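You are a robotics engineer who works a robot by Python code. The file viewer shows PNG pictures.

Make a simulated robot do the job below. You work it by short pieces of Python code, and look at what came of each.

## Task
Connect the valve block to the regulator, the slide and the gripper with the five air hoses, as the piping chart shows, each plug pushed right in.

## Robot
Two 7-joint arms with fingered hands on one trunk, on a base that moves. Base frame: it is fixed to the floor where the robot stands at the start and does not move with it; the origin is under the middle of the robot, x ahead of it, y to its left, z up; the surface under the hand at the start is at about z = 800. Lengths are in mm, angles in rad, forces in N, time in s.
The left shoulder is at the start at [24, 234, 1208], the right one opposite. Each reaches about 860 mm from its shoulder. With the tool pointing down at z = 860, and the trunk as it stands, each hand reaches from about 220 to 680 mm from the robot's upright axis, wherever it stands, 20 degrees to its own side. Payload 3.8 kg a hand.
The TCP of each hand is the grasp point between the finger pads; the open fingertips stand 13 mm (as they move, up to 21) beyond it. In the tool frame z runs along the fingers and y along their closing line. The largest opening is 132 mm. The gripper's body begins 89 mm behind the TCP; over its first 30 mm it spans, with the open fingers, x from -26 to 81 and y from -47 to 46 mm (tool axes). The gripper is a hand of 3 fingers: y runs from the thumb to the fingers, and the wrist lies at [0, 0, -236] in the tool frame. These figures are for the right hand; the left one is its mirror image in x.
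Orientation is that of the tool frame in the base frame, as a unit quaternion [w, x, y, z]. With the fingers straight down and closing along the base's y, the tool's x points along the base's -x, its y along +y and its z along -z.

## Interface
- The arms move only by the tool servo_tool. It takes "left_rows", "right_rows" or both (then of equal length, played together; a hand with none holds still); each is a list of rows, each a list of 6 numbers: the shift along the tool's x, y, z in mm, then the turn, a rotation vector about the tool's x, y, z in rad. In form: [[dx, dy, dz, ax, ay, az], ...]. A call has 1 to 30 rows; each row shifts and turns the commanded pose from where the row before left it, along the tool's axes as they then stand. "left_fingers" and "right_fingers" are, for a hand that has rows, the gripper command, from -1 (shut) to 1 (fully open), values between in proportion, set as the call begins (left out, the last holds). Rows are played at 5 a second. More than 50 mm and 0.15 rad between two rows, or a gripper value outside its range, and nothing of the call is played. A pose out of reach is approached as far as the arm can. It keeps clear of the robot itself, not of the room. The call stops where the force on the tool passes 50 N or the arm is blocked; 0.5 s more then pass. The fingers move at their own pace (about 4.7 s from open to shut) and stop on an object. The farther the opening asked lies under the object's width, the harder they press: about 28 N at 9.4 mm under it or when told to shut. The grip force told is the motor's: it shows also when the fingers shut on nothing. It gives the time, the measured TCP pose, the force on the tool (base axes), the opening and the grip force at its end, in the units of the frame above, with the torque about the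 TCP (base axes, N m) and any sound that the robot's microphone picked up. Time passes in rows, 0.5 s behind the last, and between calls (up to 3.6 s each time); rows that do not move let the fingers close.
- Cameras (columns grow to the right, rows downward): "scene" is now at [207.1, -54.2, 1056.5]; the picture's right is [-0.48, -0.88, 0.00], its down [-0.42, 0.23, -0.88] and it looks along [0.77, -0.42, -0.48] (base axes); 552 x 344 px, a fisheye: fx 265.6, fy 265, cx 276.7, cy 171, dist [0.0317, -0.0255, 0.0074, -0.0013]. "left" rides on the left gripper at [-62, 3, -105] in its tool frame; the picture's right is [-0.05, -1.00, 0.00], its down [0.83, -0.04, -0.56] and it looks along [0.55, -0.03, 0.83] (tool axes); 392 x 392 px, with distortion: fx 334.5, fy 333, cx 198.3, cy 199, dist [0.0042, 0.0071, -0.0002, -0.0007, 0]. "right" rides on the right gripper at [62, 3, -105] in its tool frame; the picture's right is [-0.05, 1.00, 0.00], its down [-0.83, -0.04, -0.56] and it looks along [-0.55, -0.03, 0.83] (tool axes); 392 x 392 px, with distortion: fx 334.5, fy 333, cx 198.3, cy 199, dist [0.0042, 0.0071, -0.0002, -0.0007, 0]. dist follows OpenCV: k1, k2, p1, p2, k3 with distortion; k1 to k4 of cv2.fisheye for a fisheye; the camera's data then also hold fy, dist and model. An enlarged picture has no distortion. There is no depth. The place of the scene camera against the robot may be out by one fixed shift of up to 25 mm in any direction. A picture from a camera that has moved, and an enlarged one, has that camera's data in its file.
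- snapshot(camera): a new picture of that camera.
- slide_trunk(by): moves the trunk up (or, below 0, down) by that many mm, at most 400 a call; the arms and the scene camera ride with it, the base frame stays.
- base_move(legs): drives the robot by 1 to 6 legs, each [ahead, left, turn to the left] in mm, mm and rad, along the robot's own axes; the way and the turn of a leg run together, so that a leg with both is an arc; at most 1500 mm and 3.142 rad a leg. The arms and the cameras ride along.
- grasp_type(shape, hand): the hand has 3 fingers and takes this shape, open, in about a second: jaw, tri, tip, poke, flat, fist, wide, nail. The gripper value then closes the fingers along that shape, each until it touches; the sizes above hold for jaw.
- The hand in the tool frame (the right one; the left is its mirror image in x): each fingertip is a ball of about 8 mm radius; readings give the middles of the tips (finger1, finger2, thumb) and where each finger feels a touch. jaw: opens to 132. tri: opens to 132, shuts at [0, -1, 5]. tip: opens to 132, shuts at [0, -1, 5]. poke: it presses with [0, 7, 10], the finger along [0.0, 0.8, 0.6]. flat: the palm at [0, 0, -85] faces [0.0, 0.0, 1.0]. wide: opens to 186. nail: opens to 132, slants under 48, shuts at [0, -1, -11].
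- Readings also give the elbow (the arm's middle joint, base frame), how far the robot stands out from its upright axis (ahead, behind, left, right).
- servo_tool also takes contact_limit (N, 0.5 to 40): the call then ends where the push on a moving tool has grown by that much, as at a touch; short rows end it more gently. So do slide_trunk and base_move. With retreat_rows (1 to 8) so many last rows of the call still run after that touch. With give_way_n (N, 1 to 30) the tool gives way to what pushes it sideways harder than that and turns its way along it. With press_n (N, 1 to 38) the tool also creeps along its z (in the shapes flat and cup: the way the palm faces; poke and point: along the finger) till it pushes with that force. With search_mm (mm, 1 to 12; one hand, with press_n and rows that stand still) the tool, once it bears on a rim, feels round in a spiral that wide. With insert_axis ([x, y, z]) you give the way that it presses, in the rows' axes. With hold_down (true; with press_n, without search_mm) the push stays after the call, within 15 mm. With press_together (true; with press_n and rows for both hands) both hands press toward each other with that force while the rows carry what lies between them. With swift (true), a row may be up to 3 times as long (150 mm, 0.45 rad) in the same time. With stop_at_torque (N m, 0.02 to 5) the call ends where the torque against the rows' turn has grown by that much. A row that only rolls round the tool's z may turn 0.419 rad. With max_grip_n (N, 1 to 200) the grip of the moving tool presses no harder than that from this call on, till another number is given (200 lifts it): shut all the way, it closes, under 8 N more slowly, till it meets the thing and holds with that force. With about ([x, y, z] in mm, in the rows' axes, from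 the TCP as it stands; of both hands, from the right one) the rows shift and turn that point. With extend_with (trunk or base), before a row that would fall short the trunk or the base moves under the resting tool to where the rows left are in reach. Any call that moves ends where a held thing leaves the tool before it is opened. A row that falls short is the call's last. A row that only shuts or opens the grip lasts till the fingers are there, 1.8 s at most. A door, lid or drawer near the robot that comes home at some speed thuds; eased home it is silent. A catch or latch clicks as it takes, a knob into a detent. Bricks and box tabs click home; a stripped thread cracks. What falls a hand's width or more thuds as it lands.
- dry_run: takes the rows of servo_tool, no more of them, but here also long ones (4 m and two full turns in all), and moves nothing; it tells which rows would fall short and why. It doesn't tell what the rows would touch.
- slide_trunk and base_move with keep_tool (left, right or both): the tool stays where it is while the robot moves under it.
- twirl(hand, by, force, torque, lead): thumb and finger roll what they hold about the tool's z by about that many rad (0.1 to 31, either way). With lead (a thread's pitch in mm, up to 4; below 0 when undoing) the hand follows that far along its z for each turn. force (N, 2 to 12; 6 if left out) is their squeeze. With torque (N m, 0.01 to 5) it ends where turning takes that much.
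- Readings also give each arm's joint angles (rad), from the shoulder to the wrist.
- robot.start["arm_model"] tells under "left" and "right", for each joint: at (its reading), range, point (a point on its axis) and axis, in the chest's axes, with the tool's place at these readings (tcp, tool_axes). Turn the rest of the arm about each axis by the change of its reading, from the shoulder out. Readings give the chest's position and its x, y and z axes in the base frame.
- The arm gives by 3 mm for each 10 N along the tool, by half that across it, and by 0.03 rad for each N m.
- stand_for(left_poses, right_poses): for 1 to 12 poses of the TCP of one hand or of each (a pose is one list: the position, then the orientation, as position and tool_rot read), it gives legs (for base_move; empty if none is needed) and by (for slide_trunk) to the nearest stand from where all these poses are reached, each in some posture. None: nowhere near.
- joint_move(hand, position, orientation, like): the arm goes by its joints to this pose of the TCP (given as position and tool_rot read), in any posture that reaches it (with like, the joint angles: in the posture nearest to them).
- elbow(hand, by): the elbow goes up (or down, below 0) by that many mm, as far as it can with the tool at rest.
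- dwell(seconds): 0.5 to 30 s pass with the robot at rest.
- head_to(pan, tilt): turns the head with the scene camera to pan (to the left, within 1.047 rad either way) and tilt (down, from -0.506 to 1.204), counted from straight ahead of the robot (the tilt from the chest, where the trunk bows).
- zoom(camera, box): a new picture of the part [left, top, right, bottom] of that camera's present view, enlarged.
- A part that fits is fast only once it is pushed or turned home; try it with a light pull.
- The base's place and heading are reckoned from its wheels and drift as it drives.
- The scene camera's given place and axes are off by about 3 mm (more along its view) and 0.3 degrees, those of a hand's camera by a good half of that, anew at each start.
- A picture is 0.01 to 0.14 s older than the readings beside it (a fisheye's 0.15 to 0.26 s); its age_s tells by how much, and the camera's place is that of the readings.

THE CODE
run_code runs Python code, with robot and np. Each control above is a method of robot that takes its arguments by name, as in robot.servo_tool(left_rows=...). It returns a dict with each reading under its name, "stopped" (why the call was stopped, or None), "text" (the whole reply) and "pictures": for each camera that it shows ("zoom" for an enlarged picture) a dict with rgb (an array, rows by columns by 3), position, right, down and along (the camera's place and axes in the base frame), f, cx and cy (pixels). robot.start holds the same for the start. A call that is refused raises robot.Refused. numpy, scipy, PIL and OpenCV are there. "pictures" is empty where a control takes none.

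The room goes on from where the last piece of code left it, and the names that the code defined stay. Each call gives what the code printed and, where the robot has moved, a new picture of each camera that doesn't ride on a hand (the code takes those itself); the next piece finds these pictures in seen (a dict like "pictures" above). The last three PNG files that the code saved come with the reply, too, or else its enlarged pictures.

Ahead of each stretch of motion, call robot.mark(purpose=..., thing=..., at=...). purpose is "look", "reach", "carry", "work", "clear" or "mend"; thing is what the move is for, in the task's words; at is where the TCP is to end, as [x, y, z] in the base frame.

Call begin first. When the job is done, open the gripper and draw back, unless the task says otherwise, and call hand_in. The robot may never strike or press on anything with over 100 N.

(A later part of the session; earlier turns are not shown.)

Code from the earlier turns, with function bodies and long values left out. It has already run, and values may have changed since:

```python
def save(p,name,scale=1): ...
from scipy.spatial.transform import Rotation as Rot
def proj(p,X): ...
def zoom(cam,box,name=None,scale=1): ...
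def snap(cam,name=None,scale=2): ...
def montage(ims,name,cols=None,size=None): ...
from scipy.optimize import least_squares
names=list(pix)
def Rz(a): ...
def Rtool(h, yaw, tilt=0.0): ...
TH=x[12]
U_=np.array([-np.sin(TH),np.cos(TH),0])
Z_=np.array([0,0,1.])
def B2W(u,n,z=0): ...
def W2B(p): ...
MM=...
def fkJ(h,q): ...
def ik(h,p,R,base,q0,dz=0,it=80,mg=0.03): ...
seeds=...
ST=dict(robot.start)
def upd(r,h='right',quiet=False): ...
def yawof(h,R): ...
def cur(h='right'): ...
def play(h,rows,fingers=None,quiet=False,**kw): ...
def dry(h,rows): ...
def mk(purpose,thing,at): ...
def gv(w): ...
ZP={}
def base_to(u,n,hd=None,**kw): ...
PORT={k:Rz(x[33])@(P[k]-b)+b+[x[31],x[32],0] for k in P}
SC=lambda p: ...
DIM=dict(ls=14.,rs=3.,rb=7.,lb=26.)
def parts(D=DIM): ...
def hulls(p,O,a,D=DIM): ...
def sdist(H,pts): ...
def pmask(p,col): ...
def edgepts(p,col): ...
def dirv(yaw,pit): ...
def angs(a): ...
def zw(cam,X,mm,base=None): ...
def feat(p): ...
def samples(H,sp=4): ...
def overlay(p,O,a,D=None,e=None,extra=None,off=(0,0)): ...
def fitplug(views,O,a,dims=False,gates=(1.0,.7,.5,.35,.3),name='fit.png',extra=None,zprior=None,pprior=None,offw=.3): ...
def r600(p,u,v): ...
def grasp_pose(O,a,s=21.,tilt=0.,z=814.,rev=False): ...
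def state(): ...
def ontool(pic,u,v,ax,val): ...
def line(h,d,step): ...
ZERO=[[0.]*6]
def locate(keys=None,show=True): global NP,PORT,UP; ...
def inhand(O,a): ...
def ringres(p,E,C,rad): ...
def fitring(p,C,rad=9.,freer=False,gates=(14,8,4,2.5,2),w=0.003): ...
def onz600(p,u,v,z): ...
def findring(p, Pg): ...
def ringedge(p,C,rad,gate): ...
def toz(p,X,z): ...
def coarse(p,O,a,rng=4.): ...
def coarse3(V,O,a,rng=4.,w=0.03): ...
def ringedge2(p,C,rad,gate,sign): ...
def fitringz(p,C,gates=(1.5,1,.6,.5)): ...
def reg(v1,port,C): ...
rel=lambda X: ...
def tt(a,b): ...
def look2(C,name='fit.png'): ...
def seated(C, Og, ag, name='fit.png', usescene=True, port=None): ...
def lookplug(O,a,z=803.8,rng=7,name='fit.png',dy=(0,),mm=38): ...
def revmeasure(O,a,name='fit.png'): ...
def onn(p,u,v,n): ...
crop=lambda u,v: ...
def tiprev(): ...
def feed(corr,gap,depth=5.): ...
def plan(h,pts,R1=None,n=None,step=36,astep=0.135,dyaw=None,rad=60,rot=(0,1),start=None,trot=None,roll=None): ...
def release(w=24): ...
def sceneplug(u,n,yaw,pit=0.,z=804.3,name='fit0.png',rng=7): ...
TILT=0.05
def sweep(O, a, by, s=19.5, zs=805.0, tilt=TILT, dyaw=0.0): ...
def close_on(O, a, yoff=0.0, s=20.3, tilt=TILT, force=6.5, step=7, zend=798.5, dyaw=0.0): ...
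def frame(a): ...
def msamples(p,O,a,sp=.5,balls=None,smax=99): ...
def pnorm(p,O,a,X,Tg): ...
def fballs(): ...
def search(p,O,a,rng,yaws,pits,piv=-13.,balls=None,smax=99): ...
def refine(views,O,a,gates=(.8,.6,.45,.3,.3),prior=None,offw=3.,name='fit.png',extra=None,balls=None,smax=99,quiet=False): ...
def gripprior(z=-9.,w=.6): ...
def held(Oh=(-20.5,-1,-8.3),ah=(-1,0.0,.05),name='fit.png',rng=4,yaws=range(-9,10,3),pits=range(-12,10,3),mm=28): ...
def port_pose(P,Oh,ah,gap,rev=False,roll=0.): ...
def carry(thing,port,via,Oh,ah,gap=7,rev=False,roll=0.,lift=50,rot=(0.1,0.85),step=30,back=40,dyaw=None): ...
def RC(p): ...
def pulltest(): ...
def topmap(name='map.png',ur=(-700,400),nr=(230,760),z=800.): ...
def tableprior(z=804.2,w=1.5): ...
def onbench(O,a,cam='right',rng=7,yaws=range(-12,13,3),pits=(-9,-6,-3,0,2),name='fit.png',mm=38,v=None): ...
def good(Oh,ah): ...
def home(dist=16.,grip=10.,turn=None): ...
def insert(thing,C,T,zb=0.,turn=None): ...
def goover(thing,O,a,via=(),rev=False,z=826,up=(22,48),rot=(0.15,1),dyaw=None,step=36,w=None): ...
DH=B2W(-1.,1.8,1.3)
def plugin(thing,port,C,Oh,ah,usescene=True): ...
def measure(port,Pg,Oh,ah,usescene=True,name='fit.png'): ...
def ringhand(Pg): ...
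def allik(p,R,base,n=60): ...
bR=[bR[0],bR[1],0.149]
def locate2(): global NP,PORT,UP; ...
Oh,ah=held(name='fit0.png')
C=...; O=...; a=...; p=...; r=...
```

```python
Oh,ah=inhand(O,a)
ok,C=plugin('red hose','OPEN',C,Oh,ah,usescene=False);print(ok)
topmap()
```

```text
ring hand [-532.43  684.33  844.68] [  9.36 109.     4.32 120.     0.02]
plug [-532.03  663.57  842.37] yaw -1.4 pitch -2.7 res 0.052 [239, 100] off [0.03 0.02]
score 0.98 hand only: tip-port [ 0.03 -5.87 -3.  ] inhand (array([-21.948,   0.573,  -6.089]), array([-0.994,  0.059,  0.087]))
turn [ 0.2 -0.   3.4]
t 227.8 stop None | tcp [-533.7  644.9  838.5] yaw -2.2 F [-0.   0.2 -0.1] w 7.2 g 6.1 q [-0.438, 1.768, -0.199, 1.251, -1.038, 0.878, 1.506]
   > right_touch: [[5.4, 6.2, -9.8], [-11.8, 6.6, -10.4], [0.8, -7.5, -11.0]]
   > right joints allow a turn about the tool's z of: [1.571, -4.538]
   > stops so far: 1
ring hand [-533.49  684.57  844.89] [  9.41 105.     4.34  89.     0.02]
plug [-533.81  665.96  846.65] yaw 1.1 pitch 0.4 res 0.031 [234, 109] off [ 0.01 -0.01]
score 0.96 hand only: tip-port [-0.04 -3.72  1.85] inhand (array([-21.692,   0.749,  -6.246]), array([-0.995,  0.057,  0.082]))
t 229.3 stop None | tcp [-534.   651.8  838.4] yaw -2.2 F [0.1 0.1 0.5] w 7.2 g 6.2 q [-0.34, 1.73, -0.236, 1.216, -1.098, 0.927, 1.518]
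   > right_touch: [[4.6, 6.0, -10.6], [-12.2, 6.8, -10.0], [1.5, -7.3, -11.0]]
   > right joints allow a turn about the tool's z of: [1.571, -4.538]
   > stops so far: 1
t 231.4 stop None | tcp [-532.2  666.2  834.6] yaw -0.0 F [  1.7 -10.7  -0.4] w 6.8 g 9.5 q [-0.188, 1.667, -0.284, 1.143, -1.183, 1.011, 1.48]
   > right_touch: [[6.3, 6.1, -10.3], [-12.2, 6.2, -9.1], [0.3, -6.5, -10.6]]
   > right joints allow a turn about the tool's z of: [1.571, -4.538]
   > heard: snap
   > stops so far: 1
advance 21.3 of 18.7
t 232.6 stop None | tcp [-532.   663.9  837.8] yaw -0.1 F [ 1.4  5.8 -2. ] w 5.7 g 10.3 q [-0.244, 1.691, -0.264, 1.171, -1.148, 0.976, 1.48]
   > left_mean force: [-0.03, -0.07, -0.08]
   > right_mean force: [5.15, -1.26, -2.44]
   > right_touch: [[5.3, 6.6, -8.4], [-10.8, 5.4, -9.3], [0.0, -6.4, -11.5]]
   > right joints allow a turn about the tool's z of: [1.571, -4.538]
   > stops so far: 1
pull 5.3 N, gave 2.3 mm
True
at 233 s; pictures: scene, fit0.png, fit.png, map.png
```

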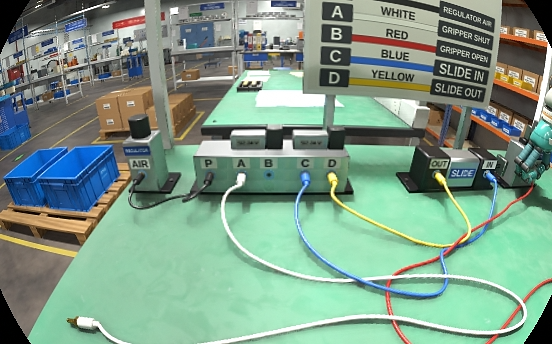

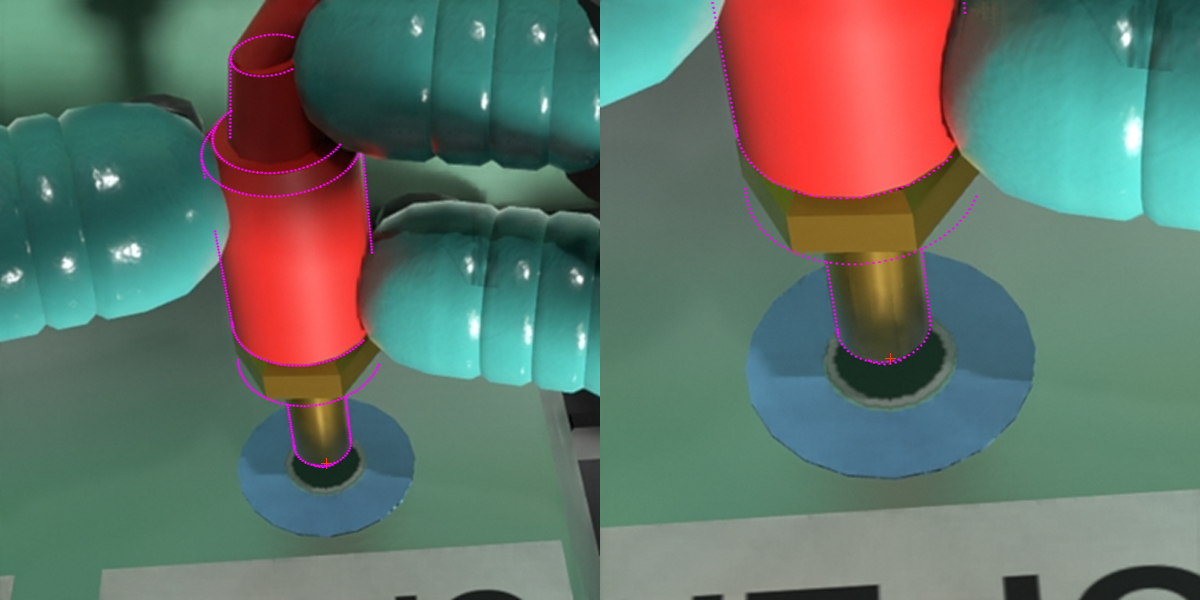

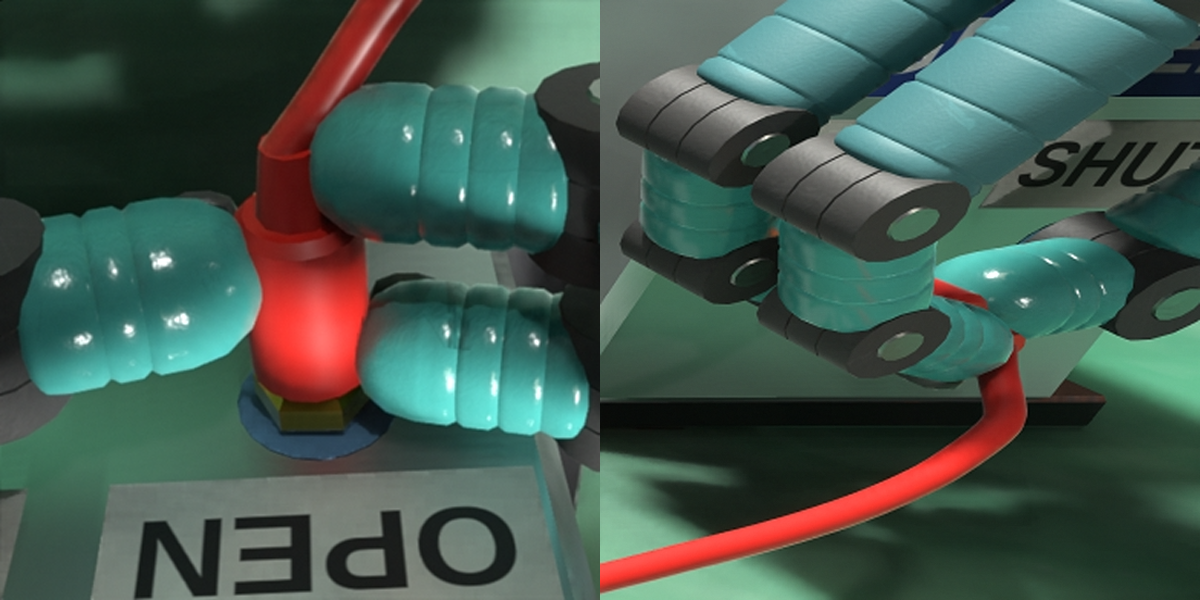

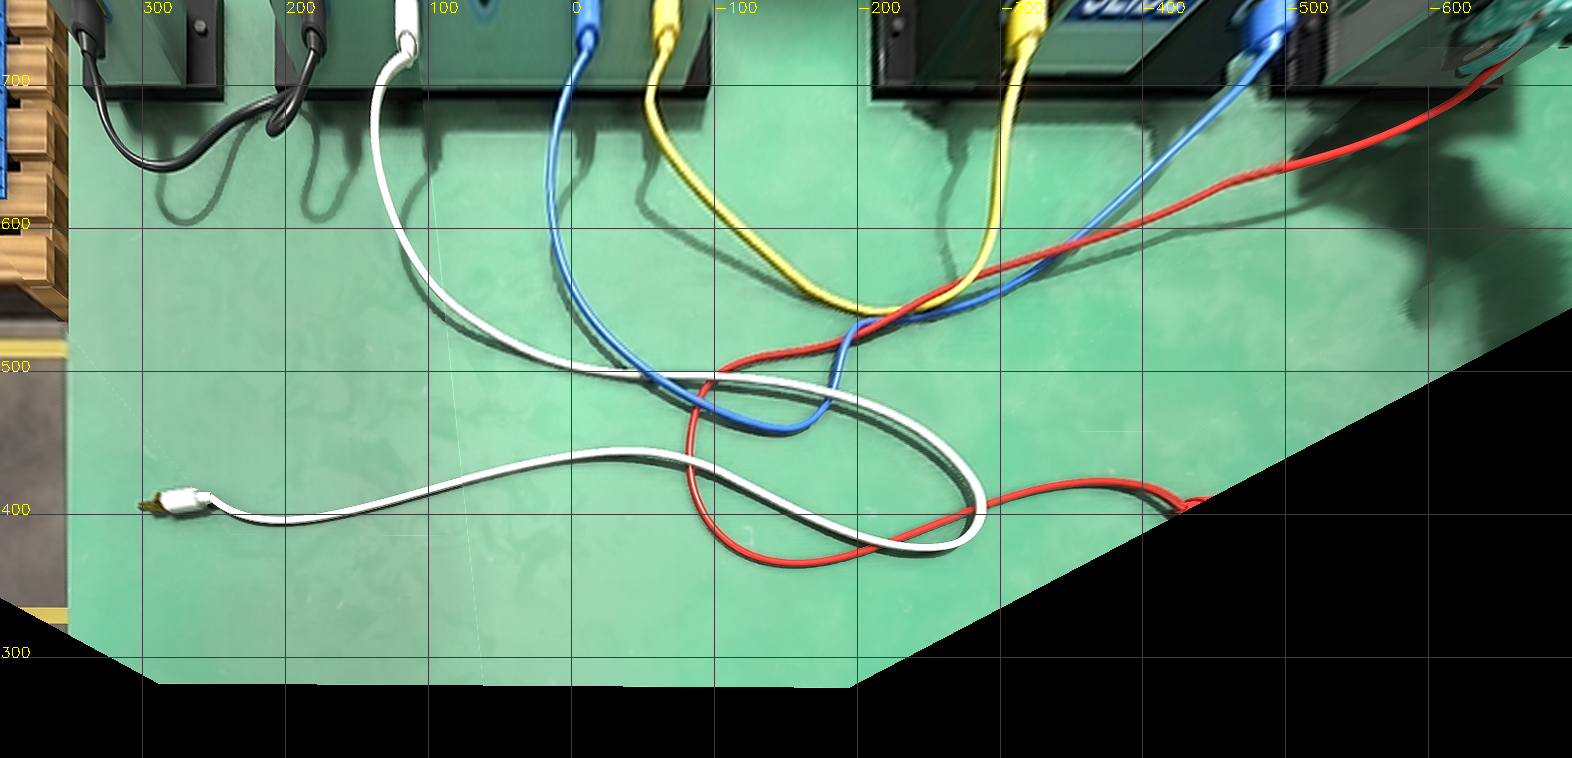

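```python
locate2()
O,a=onbench(B2W(281,406,804.2),dirv(TH+np.radians(98),0),cam='scene',rng=9,name='fit0.png');O=O+B2W(-1,1)
mk('clear','red hose',cur()[0]-NP*30+Z_*45)
if release(24):
    r=goover('white hose',O,a,via=[B2W(-100,560,890)],up=(45,45),rot=(0.2,.92),step=45)
    if r: O,a=onbench(O,a);R1=snap('right','r1.png')
```

```text
['AIR', 'P', 'A', 'B', 'OUT', 'IN'] [-0.193  1.525 -0.   ] med 0.13
plug [281.95 405.07 804.58] yaw 99.5 pitch 0.7 res 0.066 [336] off []
score 0.90 inhand (array([262.41 , 813.414,  13.624]), array([ 0.164,  0.986, -0.022]))
t 233.5 stop None | tcp [-532.5  662.1  837.9] yaw -0.1 F [-0.1  0.3 -0.4] w 22.0 g 0.1 q [-0.234, 1.688, -0.271, 1.168, -1.157, 0.984, 1.484]
   > right joints allow a turn about the tool's z of: [1.571, -4.538]
   > stops so far: 1
24 rows: every row is in reach
right fingertips at the last pose, as now bent (base frame): [[450.0, 100.0, 837.0], [455.0, 123.0, 838.0], [494.0, 104.0, 838.0]]
t 240.0 stop None | tcp [260.2 409.6 825.7] yaw 99.6 F [-0.2  0.1 -1. ] w 24.2 g 0.0 q [1.279, 0.264, -1.203, 1.506, -1.998, 1.55, 1.759]
   > right joints allow a turn about the tool's z of: [1.745, -4.712]
   > stops so far: 1
plug [279.01 406.91 805.21] yaw 100.1 pitch 2.2 res 0.057 [268] off []
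score 0.94 inhand (array([-17.983,  -0.398,  21.417]), array([-1.   ,  0.01 ,  0.012]))
at 240 s; pictures: scene, fit0.png, fit.png, r1.png
```

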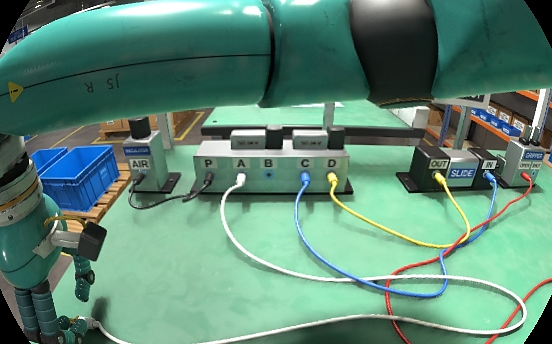

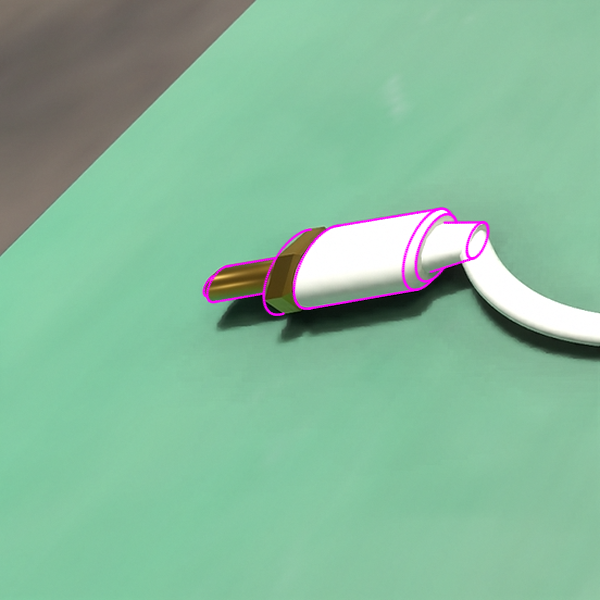

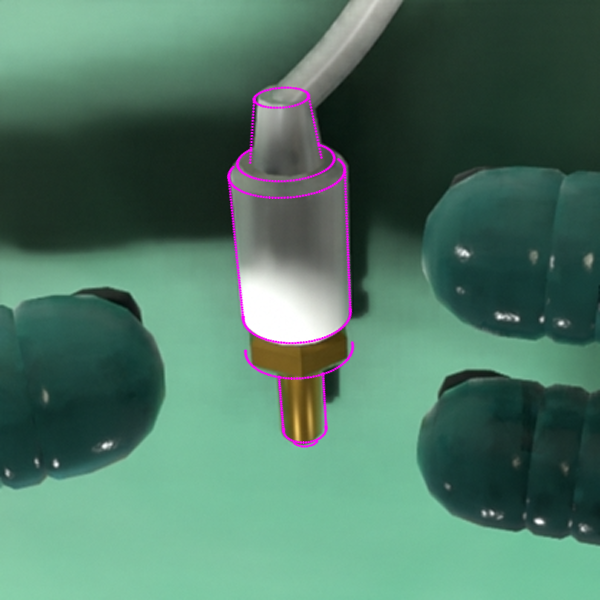

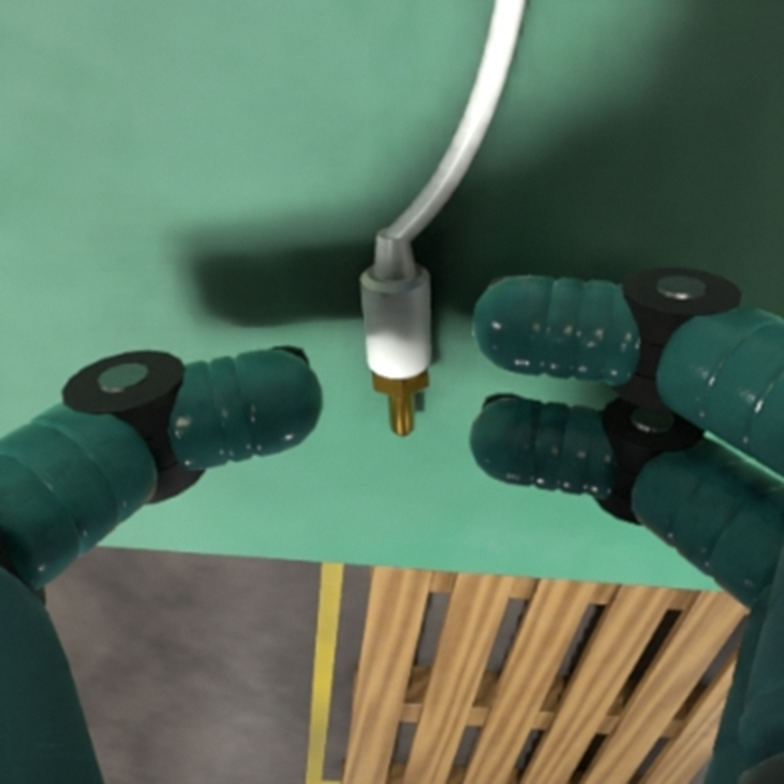

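```python
DH=B2W(-1.,0.3,1.0)
r=close_on(O,a,s=21.2)
Oh,ah=held(name='fit0.png')
if r and good(Oh,ah):
    r=carry('white hose','SHUT',[B2W(120,510,890),B2W(-480,545,880)],Oh,ah,lift=70,back=45,roll=np.radians(5),step=39,gap=9,rot=(0.04,0.55))
    if r: C,O,a,T=measure('SHUT',PORT['SHUT']+DH,Oh,ah,usescene=False)
```

```text
t 241.8 stop None | tcp [259.8 409.5 798.2] yaw 100.0 F [0.1 0.5 0.1] w 24.2 g 0.0 q [1.244, 0.251, -1.236, 1.47, -2.032, 1.503, 1.731]
   > right joints allow a turn about the tool's z of: [1.745, -4.712]
   > stops so far: 1
t 244.8 stop None | tcp [258.8 409.8 796.7] yaw 100.0 F [-0.2 -0.3  3.9] w 7.9 g 6.6 q [1.243, 0.25, -1.237, 1.466, -2.032, 1.499, 1.73]
   > left_mean force: [-0.16, 0.05, -0.08]
   > right_mean force: [0.22, -0.16, 2.68]
   > right_touch: [[10.6, 6.5, -6.2], [-12.1, 6.4, -9.5], [1.6, -8.6, -11.2]]
   > right joints allow a turn about the tool's z of: [1.745, -4.712]
   > stops so far: 1
[[11.8, 8.2, -11.7], [-12.5, 11.6, -11.5], [-0.1, -15.4, -11.4]]
plug [277.92 406.07 806.43] yaw 106.1 pitch 0.9 res 0.035 [218] off []
score 0.94 inhand [-20.004   0.299  -8.714] [-0.994  0.105  0.035]
30 rows: every row is in reach
right fingertips at the last pose, as now bent (base frame): [[400.0, -754.0, 847.0], [424.0, -761.0, 848.0], [401.0, -780.0, 846.0]]
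t 251.4 stop None | tcp [-583.   639.3  835.8] yaw -5.9 F [-0.1 -0.5 -0.6] w 7.3 g 6.8 q [0.476, 1.749, -1.368, 0.904, -0.55, 1.002, 1.127]
   > right_touch: [[6.0, 4.8, -9.8], [-11.2, 5.9, -10.1], [0.5, -8.5, -11.0]]
   > right joints allow a turn about the tool's z of: [1.92, -4.189]
   > stops so far: 1
t 251.8 stop None | tcp [-583.   639.4  836.1] yaw -6.1 F [-0.4 -1.1 -0.4] w 7.3 g 6.3 q [0.476, 1.751, -1.368, 0.908, -0.55, 0.998, 1.127]
   > left_mean force: [0.44, 0.5, 0.0]
   > right_mean force: [0.14, 0.57, -0.12]
   > right_touch: [[5.6, 4.6, -9.7], [-12.0, 6.5, -9.5], [0.5, -8.0, -11.1]]
   > right joints allow a turn about the tool's z of: [1.92, -4.189]
   > stops so far: 1
[[12.2, 7.8, -10.1], [-12.5, 11.6, -11.5], [-0.1, -15.4, -11.4]]
ring hand [-587.18  683.26  845.34] [  9.49 110.     4.39 120.     0.02]
plug [-586.01  658.99  845.22] yaw -1.7 pitch 0.6 res 0.055 [212, 98] off [0.02 0.02]
score 0.93 hand only: tip-port [ 0.71 -9.38  0.04] inhand (array([-19.962,  -0.171,  -8.729]), array([-0.997,  0.075,  0.017]))
at 252 s; pictures: scene, fit0.png, fit.png
```

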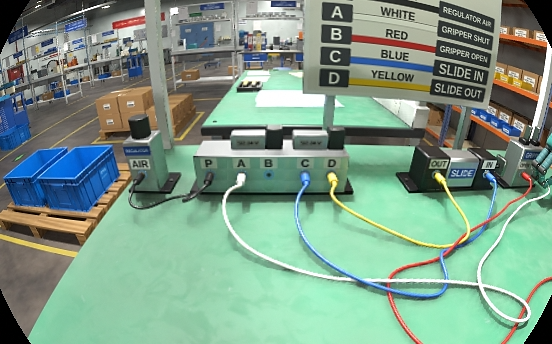

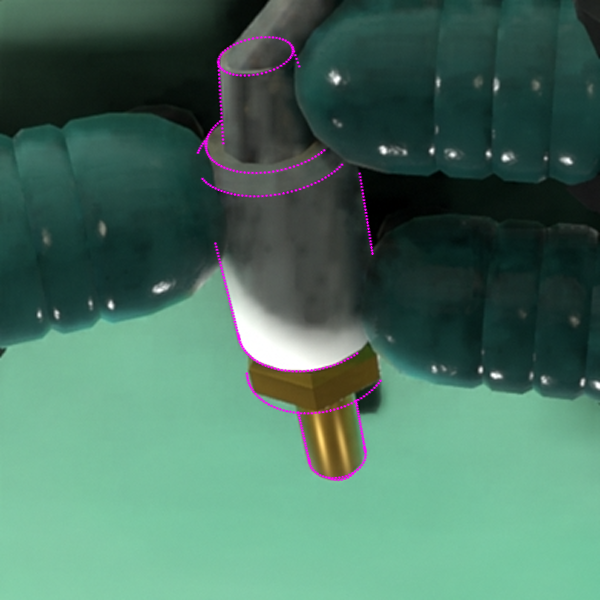

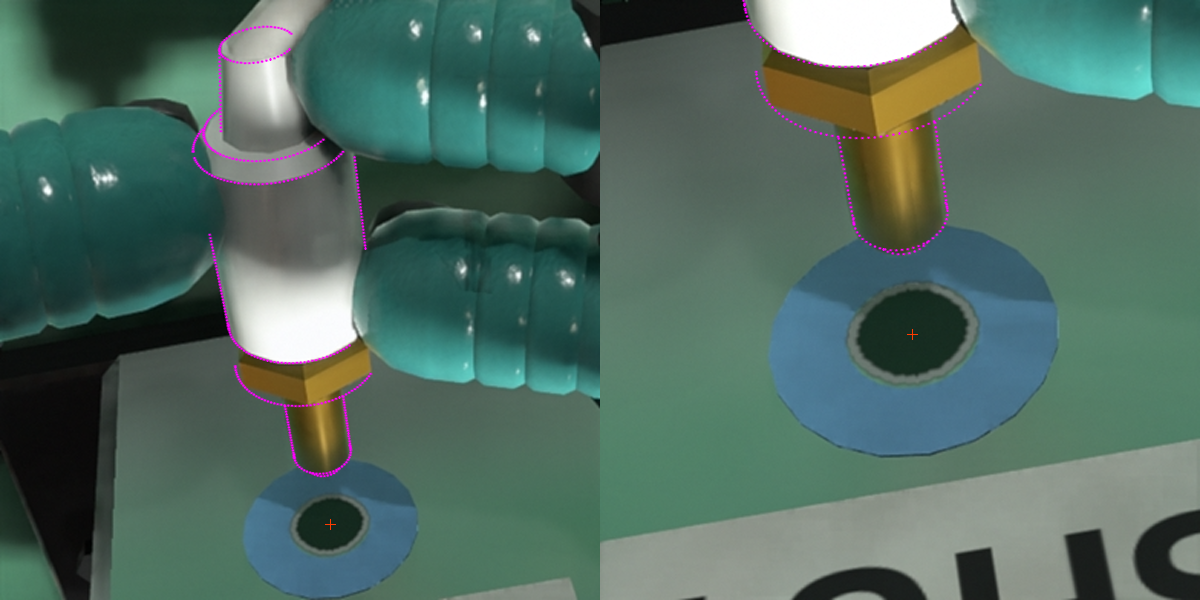

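```python
def plugin(thing,port,C,Oh,ah,usescene=True):
    C,O,a,T=measure(port,C,Oh,ah,usescene,name=None);Oh,ah=inhand(O,a);p,R=cur()
    want=np.array([-1,min(max(ah[1],-.14),0. if Oh[0]<-19.5 else -.07),max(ah[2],.06)]);want/=np.linalg.norm(want);turn=R@np.cross(want,ah);al=np.cross(a,NP);print('turn',np.degrees(turn).round(1),np.degrees(al).round(1))
    if np.hypot(T[0],T[2])>1.3 or np.linalg.norm(al)>.05 or np.linalg.norm(al+turn)>.07:
        Rc=Rot.from_rotvec(al+turn*.4).as_matrix()@R;g=min(-T[1]-1,3.5);turn=turn*.6
        pp=C-NP*g+Z_*.2-Rc@(Oh+ah*DIM['ls']);mk('work',thing,pp+NP*(g+15))
        play('right',plan('right',[pp],Rc,step=3,astep=.04)+ZERO)
        C,O,a,T=measure(port,C,Oh,ah,usescene,name='fit0.png')
    else: turn=turn+al
    if np.hypot(T[0],T[2])>2.3: return False,C
    if not insert(thing,C,T,0.3,turn): return False,C
    return pulltest(),C
Oh,ah=inhand(O,a)
if 'every row' in dry('right',line('right',NP*33,4))['text']:
    ok,C=plugin('white hose','SHUT',C,Oh,ah,usescene=False);print(ok)
    topmap()
```

```text
9 rows: every row is in reach
right fingertips at the last pose, as now bent (base frame): [[431.0, -764.0, 846.0], [454.0, -771.0, 848.0], [432.0, -790.0, 847.0]]
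ring hand [-587.09  683.45  845.34] [  9.49 110.     4.39 120.     0.02]
plug [-586.01  658.93  845.19] yaw -1.8 pitch 0.4 res 0.053 [219, 104] off [0.03 0.01]
score 0.95 hand only: tip-port [ 0.62 -9.63 -0.03] inhand (array([-19.899,  -0.179,  -8.701]), array([-0.997,  0.074,  0.021]))
turn [-1.  -2.4  4.1] [0.1 0.4 1.8]
t 254.0 stop None | tcp [-586.7  647.4  835.6] yaw -2.7 F [0.4 0.4 1. ] w 7.3 g 6.5 q [0.485, 1.717, -1.358, 0.841, -0.56, 1.037, 1.059]
   > right_touch: [[5.3, 4.4, -9.4], [-12.1, 6.2, -10.1], [0.0, -8.1, -11.2]]
   > right joints allow a turn about the tool's z of: [1.92, -4.014]
   > stops so far: 1
ring hand [-588.12  685.18  845.21] [  9.47 105.     4.38  97.     0.02]
plug [-588.95  667.53  844.65] yaw 1.3 pitch 1.2 res 0.042 [210, 114] off [ 0.02 -0.01]
score 0.90 hand only: tip-port [-0.49 -2.76 -0.25] inhand (array([-20.427,  -0.599,  -8.61 ]), array([-0.998,  0.069,  0.011]))
t 255.5 stop None | tcp [-586.4  654.6  837.1] yaw -2.8 F [-0.1 -3.8 -0.1] w 7.3 g 6.5 q [0.51, 1.689, -1.353, 0.787, -0.583, 1.068, 1.063]
   > right_touch: [[6.2, 5.1, -8.1], [-11.7, 6.1, -9.9], [1.3, -7.5, -11.6]]
   > right joints allow a turn about the tool's z of: [1.92, -4.014]
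   > stops so far: 1
t 257.4 stop None | tcp [-585.9  666.1  836.9] yaw -0.2 F [  2.1 -11.5   1.6] w 5.5 g 9.9 q [0.529, 1.651, -1.34, 0.716, -0.599, 1.093, 1.011]
   > right_touch: [[6.9, 5.2, -9.2], [-12.0, 6.0, -10.7], [-0.1, -6.1, -11.1]]
   > right joints allow a turn about the tool's z of: [2.094, -4.014]
   > heard: snap
   > stops so far: 1
advance 18.6 of 17.8
t 258.6 stop None | tcp [-585.2  664.3  837. ] yaw -0.3 F [-1.6  4.4 -0.1] w 5.4 g 9.4 q [0.51, 1.681, -1.337, 0.773, -0.579, 1.054, 1.018]
   > left_mean force: [0.1, -0.08, -0.15]
   > right_mean force: [3.82, -3.19, 0.18]
   > right_touch: [[5.9, 5.6, -8.3], [-12.1, 4.8, -9.6], [0.4, -8.8, -10.9]]
   > right joints allow a turn about the tool's z of: [2.094, -4.014]
   > stops so far: 1
pull 4.7 N, gave 1.8 mm
True
at 259 s; pictures: scene, fit0.png, fit.png, map.png
```

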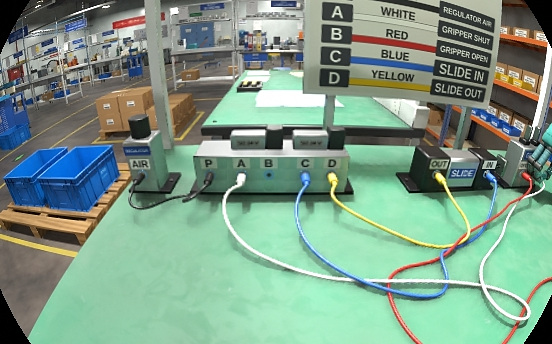

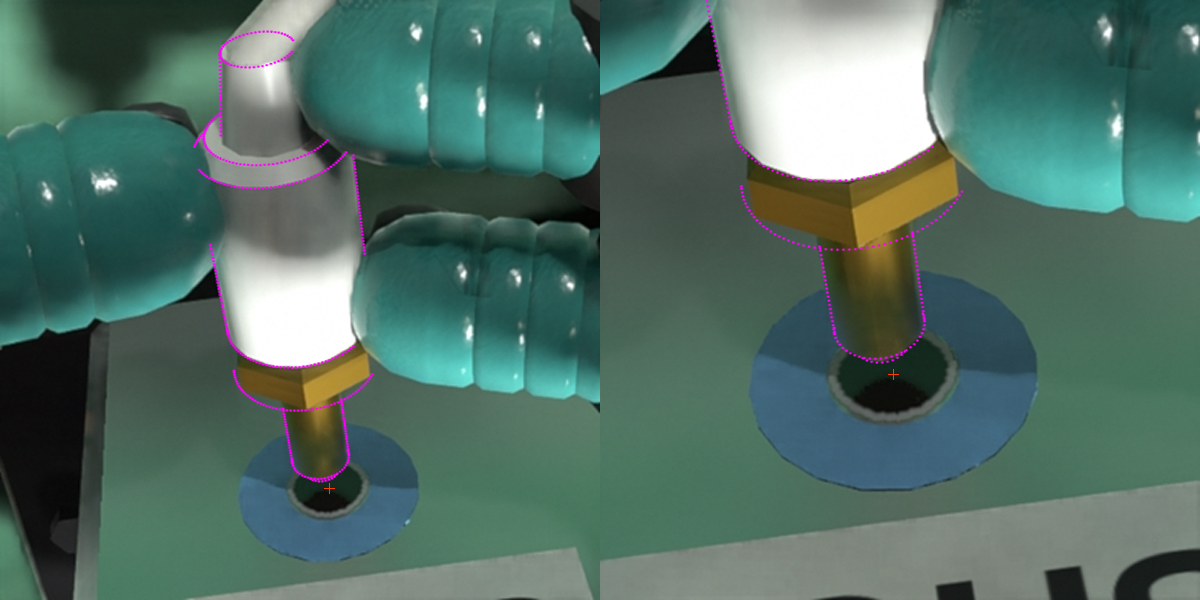

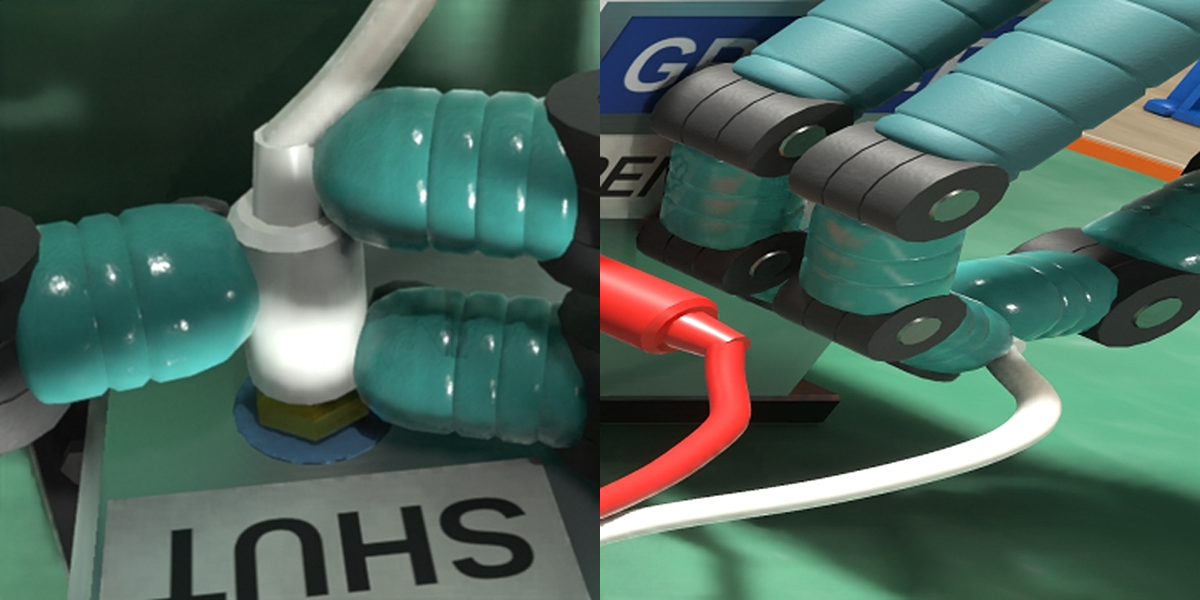

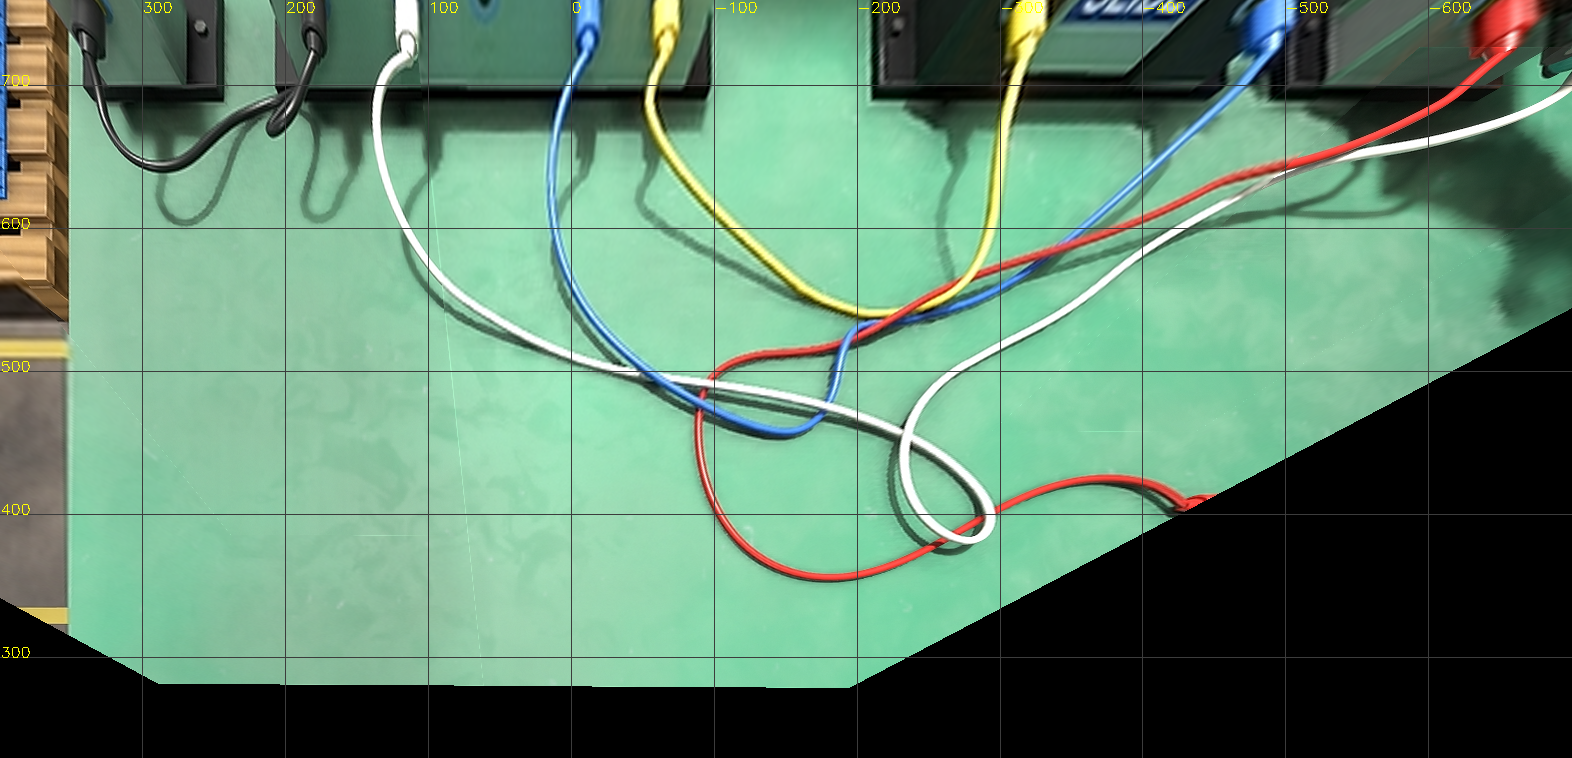

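```python
ZR=SC(zoom('scene',[546,245,552,335]))
O,a=onbench(B2W(-445,404,804.2),dirv(TH+np.radians(-86),0),v=SC(ZP['R']),rng=10,name='fit0.png')
montage([overlay(ZR,O,a)],'fit1.png')
OR2,aR2=O+B2W(2,0),a
p,R=cur();pg=OR2-19.5*dirv(angs(a)[0],0);pg[2]=830;Rg=Rtool('right',angs(a)[0],TILT)
dy=(yawof('right',Rg)-yawof('right',R))%(2*np.pi)
pts=[p-NP*45+Z_*45,pg+Z_*45,pg]
rows=plan('right',pts,Rg,dyaw=dy,rot=(0.1,1),astep=.149,rad=45);print(len(rows))
d=dry('right',plan('right',pts,Rg,dyaw=dy,rot=(0.1,1),astep=.22,rad=45))
r1=plan('right',pts+[pg-Z_*32],Rg,dyaw=dy,rot=(0.1,.92),astep=.7,step=150,rad=45)
pp=PORT['B']-NP*43-Z_*8
r2=plan('right',[pg+Z_*40,B2W(-290,370,920),B2W(-30,500,920),pp-NP*40+Z_*10,pp+NP*30],Rtool('right',TH,.05),dyaw=-dy,rot=(0.07,.82),astep=.45,step=150,start=(pg-Z_*32,Rg))
print(len(r1),len(r2));d=dry('right',r1+r2)
```

```text
plug [-450.23  404.33  804.58] yaw -85.5 pitch 0.9 res 0.047 [358] off []
score 1.03 inhand (array([262.234, 131.419,  28.528]), array([-0.086, -0.992, -0.096]))
38
27 rows: every row is in reach
right fingertips at the last pose, as now bent (base frame): [[244.0, -530.0, 838.0], [241.0, -554.0, 841.0], [220.0, -536.0, 841.0]]
11 17
28 rows: right hand would fall short: row 15, 16, 17, 18, 19, 20, 23, 24, 25, 26, 27, 28 (row 15: joint 1, 4 at its end (1 is at the shoulder); short by 7.0 mm and 0.052 rad; another posture of the arm reaches the last pose; with extend_with the robot looks for a place from which the rows are in reach)
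right fingertips at the last pose, as now bent (base frame): [[639.0, -158.0, 845.0], [663.0, -163.0, 847.0], [643.0, -183.0, 848.0]]
at 259 s; pictures: scene, fit0.png, fit1.png
```

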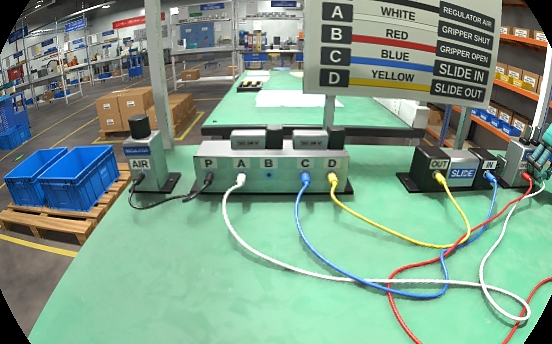

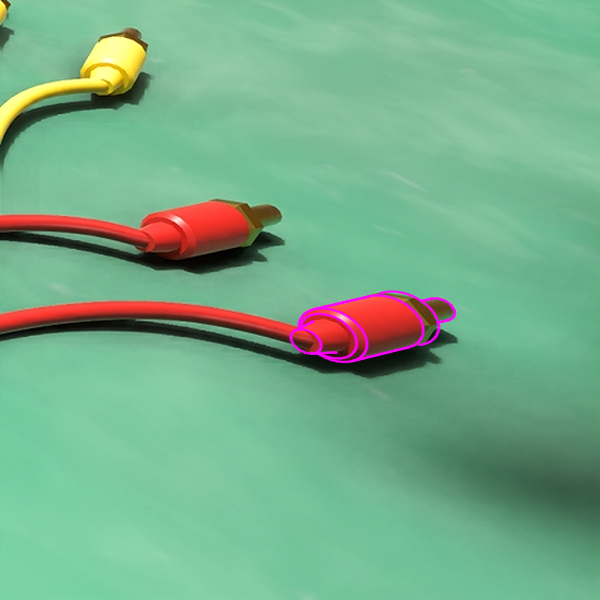

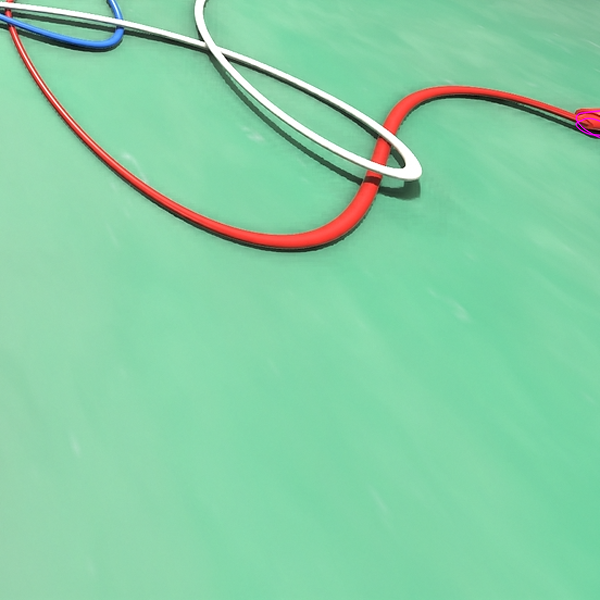

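```python
VIA=[B2W(-465,345,900),B2W(-400,460,975),B2W(-220,535,985),B2W(-20,545,930)]
r2=plan('right',[pg+Z_*5]+VIA+[pp-NP*45+Z_*12,pp+NP*30],Rot.from_rotvec(NP*.16).as_matrix()@Rtool('right',TH,.05),dyaw=-dy,rot=(0.05,.82),astep=.4,step=150,start=(pg-Z_*32,Rg))
print(len(r1),len(r2));d=dry('right',r1+r2)
```

```text
11 18
29 rows: right hand would fall short: row 25, 26, 27, 28, 29 (row 25: joint 1, 2, 7 at its end (1 is at the shoulder); short by 5.0 mm and 0.035 rad; another posture of the arm reaches the last pose; with extend_with the robot looks for a place from which the rows are in reach)
right fingertips at the last pose, as now bent (base frame): [[639.0, -160.0, 846.0], [662.0, -165.0, 849.0], [643.0, -185.0, 846.0]]
at 259 s; pictures: scene
```

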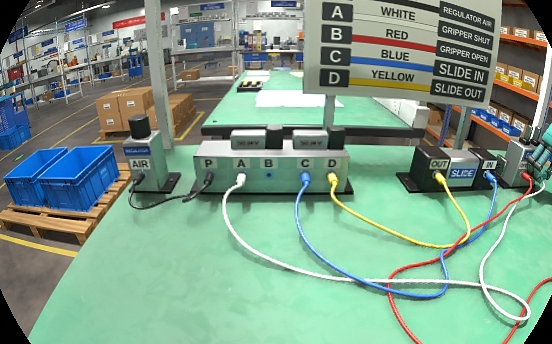

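```python
p,R=cur();mk('clear','white hose',p-NP*75+Z_*60)
if release(22):
    p,R=cur();r=play('right',plan('right',[p-NP*25+Z_*35,p-NP*80+Z_*60+UP*25],R,step=30),fingers=gv(25))
base=ST['robot x, y, heading'];q0=np.array(ST['right_joint angles'])
tgt=np.r_[pg[:2],850]
q,e_,el=ik('right',tgt,Rg,base,np.array([-.8,.85,.65,2.27,-2.05,1.55,-2.7]));print(q,e_,W2B(el))
Cc=np.array(ST['chest position']);Ac=np.array(ST['chest axes']).T
for t in np.linspace(0,1,11):
    a_,b_,_,P_=fkJ('right',q0+(q-q0)*t);print(W2B(Cc+Ac@a_).round(),'lean %.0f'%np.degrees(np.arccos(-(Ac@b_)[2,2])),W2B(Cc+Ac@P_[3]).round())
```

```text
t 259.5 stop None | tcp [-585.3  664.4  836.9] yaw -0.3 F [ 0.1 -0.8 -0.6] w 20.4 g 0.1 q [0.517, 1.672, -1.337, 0.756, -0.588, 1.066, 1.016]
   > right joints allow a turn about the tool's z of: [2.094, -4.014]
   > stops so far: 1
t 261.2 stop None | tcp [-561.4  583.6  895.7] yaw -0.3 F [ 0.  -0.2  0.4] w 24.7 g 0.1 q [0.391, 2.084, -1.4, 1.375, -0.421, 0.819, 1.012]
   > right joints allow a turn about the tool's z of: [2.094, -4.189]
   > stops so far: 1
[-0.922  0.841  0.777  2.292 -1.979  1.568 -2.813] 0.02183418359648728 [-509.395  117.854 1102.142]
[-562.  584.  896.] lean 6 [-459.  368. 1314.]
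[-477.  557.  837.] lean 14 [-464.  387. 1279.]
[-404.  517.  797.] lean 24 [-470.  394. 1241.]
[-346.  477.  775.] lean 31 [-478.  390. 1203.]
[-303.  444.  766.] lean 36 [-487.  376. 1168.]
[-277.  421.  765.] lean 37 [-497.  351. 1138.]
[-267.  411.  769.] lean 34 [-506.  317. 1113.]
[-277.  411.  778.] lean 29 [-514.  276. 1097.]
[-308.  416.  791.] lean 21 [-518.  228. 1089.]
[-360.  418.  814.] lean 10 [-518.  177. 1090.]
[-430.  410.  850.] lean 3 [-512.  124. 1101.]
at 261 s; pictures: scene
```

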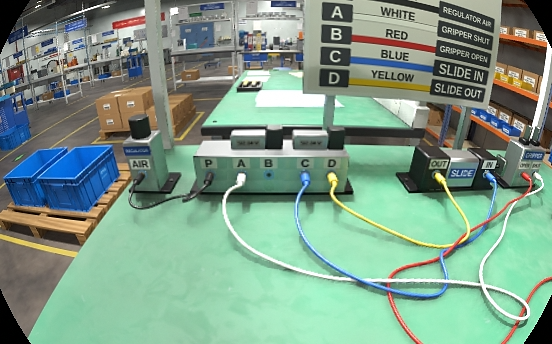

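```python
mk('reach','red hose',np.r_[pg[:2],798])
r=upd(robot.elbow(hand='right',by=-210.));print(W2B(np.array(r['right_elbow'])))
p,R=cur();dy=(yawof('right',Rg)-yawof('right',R))%(2*np.pi);pts=[pg+Z_*45,pg]
r1=plan('right',pts+[pg-Z_*32],Rg,dyaw=dy,rot=(0.,.88),astep=.7,step=150,rad=45)
print(len(r1),len(r2));d=dry('right',r1+r2)
```

```text
t 264.8 stop None | tcp [-560.8  583.7  895.7] yaw -0.2 F [-0.1  0.3 -0.1] w 24.7 g 0.0 q [2.545, 2.545, -2.405, 1.302, -1.698, 1.501, 1.393]
   > right hand out of reach, approached as far as the arm can: row 1
   > stops so far: 1
[-497.116  282.45  1149.8  ]
11 18
29 rows: right hand would fall short: row 15, 16, 17 (row 15: joint 2 at its end (1 is at the shoulder); short by 17.0 mm and 0.14 rad; another posture of the arm reaches the last pose; with extend_with the robot looks for a place from which the rows are in reach)
right fingertips at the last pose, as now bent (base frame): [[647.0, -149.0, 852.0], [669.0, -157.0, 853.0], [644.0, -193.0, 846.0]]
at 265 s; pictures: scene
```

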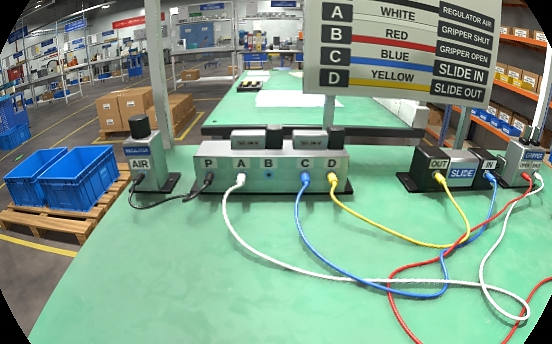

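```python
RB=Rot.from_rotvec(NP*.16).as_matrix()@Rtool('right',TH,.05)
for VIA in ([B2W(-465,345,900),B2W(-400,460,975),B2W(-220,535,985),B2W(-20,545,930)],
            [B2W(-470,350,900),B2W(-420,490,975),B2W(-220,570,985),B2W(-20,560,930)],
            [B2W(-470,350,890),B2W(-420,490,930),B2W(-220,570,940),B2W(-20,560,910)],
            [B2W(-460,355,950),B2W(-400,480,1030),B2W(-220,560,1030),B2W(-20,560,950)],
            [B2W(-450,370,950),B2W(-350,520,980),B2W(-20,560,950)]):
    r2=plan('right',[pg+Z_*5]+VIA+[pp-NP*45+Z_*12,pp+NP*30],RB,dyaw=-dy,rot=(0.05,.82),astep=.39,step=150,start=(pg-Z_*32,Rg))
    d=dry('right',r1+r2)
```

```text
30 rows: right hand would fall short: row 15, 16, 17, 18 (row 15: joint 2 at its end (1 is at the shoulder); short by 11.0 mm and 0.087 rad; another posture of the arm reaches the last pose; with extend_with the robot looks for a place from which the rows are in reach)
right fingertips at the last pose, as now bent (base frame): [[647.0, -149.0, 851.0], [670.0, -157.0, 852.0], [644.0, -193.0, 846.0]]
30 rows: right hand would fall short: row 15, 16, 26, 27, 28, 29, 30 (row 15: joint 2 at its end (1 is at the shoulder); short by 6.0 mm and 0.035 rad; another posture of the arm reaches the last pose; with extend_with the robot looks for a place from which the rows are in reach)
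right fingertips at the last pose, as now bent (base frame): [[647.0, -149.0, 851.0], [670.0, -157.0, 853.0], [644.0, -193.0, 846.0]]
30 rows: every row is in reach
right fingertips at the last pose, as now bent (base frame): [[647.0, -149.0, 852.0], [670.0, -157.0, 853.0], [644.0, -193.0, 846.0]]
30 rows: right hand would fall short: row 15, 16, 17, 18, 19, 20 (row 15: joint 2 at its end (1 is at the shoulder); short by 36.0 mm and 0.244 rad; another posture of the arm reaches the last pose; with extend_with the robot looks for a place from which the rows are in reach)
right fingertips at the last pose, as now bent (base frame): [[647.0, -149.0, 852.0], [670.0, -157.0, 853.0], [644.0, -193.0, 846.0]]
30 rows: right hand would fall short: row 15, 16, 17, 26, 27, 28, 29, 30 (row 15: joint 2 at its end (1 is at the shoulder); short by 26.0 mm and 0.192 rad; another posture of the arm reaches the last pose; with extend_with the robot looks for a place from which the rows are in reach)
right fingertips at the last pose, as now bent (base frame): [[647.0, -149.0, 852.0], [670.0, -157.0, 853.0], [644.0, -193.0, 846.0]]
at 265 s; pictures: scene
```

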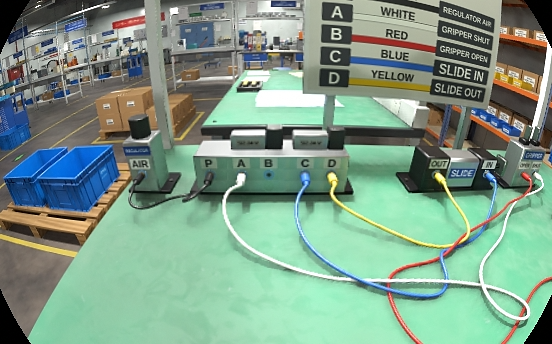

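```python
import inspect
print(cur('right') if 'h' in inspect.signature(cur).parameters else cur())
print(pg,W2B(pg),dy,pts,OR2,aR2)
```

```text
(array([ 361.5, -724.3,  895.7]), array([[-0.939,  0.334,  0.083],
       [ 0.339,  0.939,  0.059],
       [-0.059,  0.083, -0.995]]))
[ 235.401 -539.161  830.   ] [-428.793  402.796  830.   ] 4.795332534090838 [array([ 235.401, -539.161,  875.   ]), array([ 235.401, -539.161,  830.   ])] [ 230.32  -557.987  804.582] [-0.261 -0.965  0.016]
at 265 s; pictures: none, as the robot has not moved
```

```python
rows=plan('right',pts,Rg,dyaw=dy,rot=(0,1),astep=.149,rad=45)
print(len(rows))
r=dry('right',plan('right',pts,Rg,dyaw=dy,rot=(0,1),astep=.2,rad=45))
v=zw('scene',OR2,70);save(v,'a.png') if 'name' in inspect.signature(save).parameters or True else None
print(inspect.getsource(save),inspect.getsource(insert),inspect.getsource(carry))
```

```text
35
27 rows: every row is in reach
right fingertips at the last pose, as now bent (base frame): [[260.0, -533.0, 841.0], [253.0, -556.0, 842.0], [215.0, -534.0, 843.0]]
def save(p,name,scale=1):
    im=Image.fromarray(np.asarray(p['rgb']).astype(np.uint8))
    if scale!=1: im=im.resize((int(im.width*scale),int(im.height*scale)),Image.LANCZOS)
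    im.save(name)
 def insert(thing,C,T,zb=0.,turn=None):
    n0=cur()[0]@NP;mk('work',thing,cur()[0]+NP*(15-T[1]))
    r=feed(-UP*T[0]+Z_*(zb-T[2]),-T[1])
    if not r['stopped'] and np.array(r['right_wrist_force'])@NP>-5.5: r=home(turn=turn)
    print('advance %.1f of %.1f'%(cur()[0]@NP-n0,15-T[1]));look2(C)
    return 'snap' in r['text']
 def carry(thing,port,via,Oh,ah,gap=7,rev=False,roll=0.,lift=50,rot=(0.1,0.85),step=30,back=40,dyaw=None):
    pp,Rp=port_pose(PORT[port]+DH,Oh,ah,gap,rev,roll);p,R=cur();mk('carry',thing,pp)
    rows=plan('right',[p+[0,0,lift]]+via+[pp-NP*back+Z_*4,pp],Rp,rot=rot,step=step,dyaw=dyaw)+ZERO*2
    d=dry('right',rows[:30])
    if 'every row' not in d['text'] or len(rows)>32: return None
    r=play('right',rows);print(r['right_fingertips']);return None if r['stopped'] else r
at 265 s; pictures: scene, a.png
```

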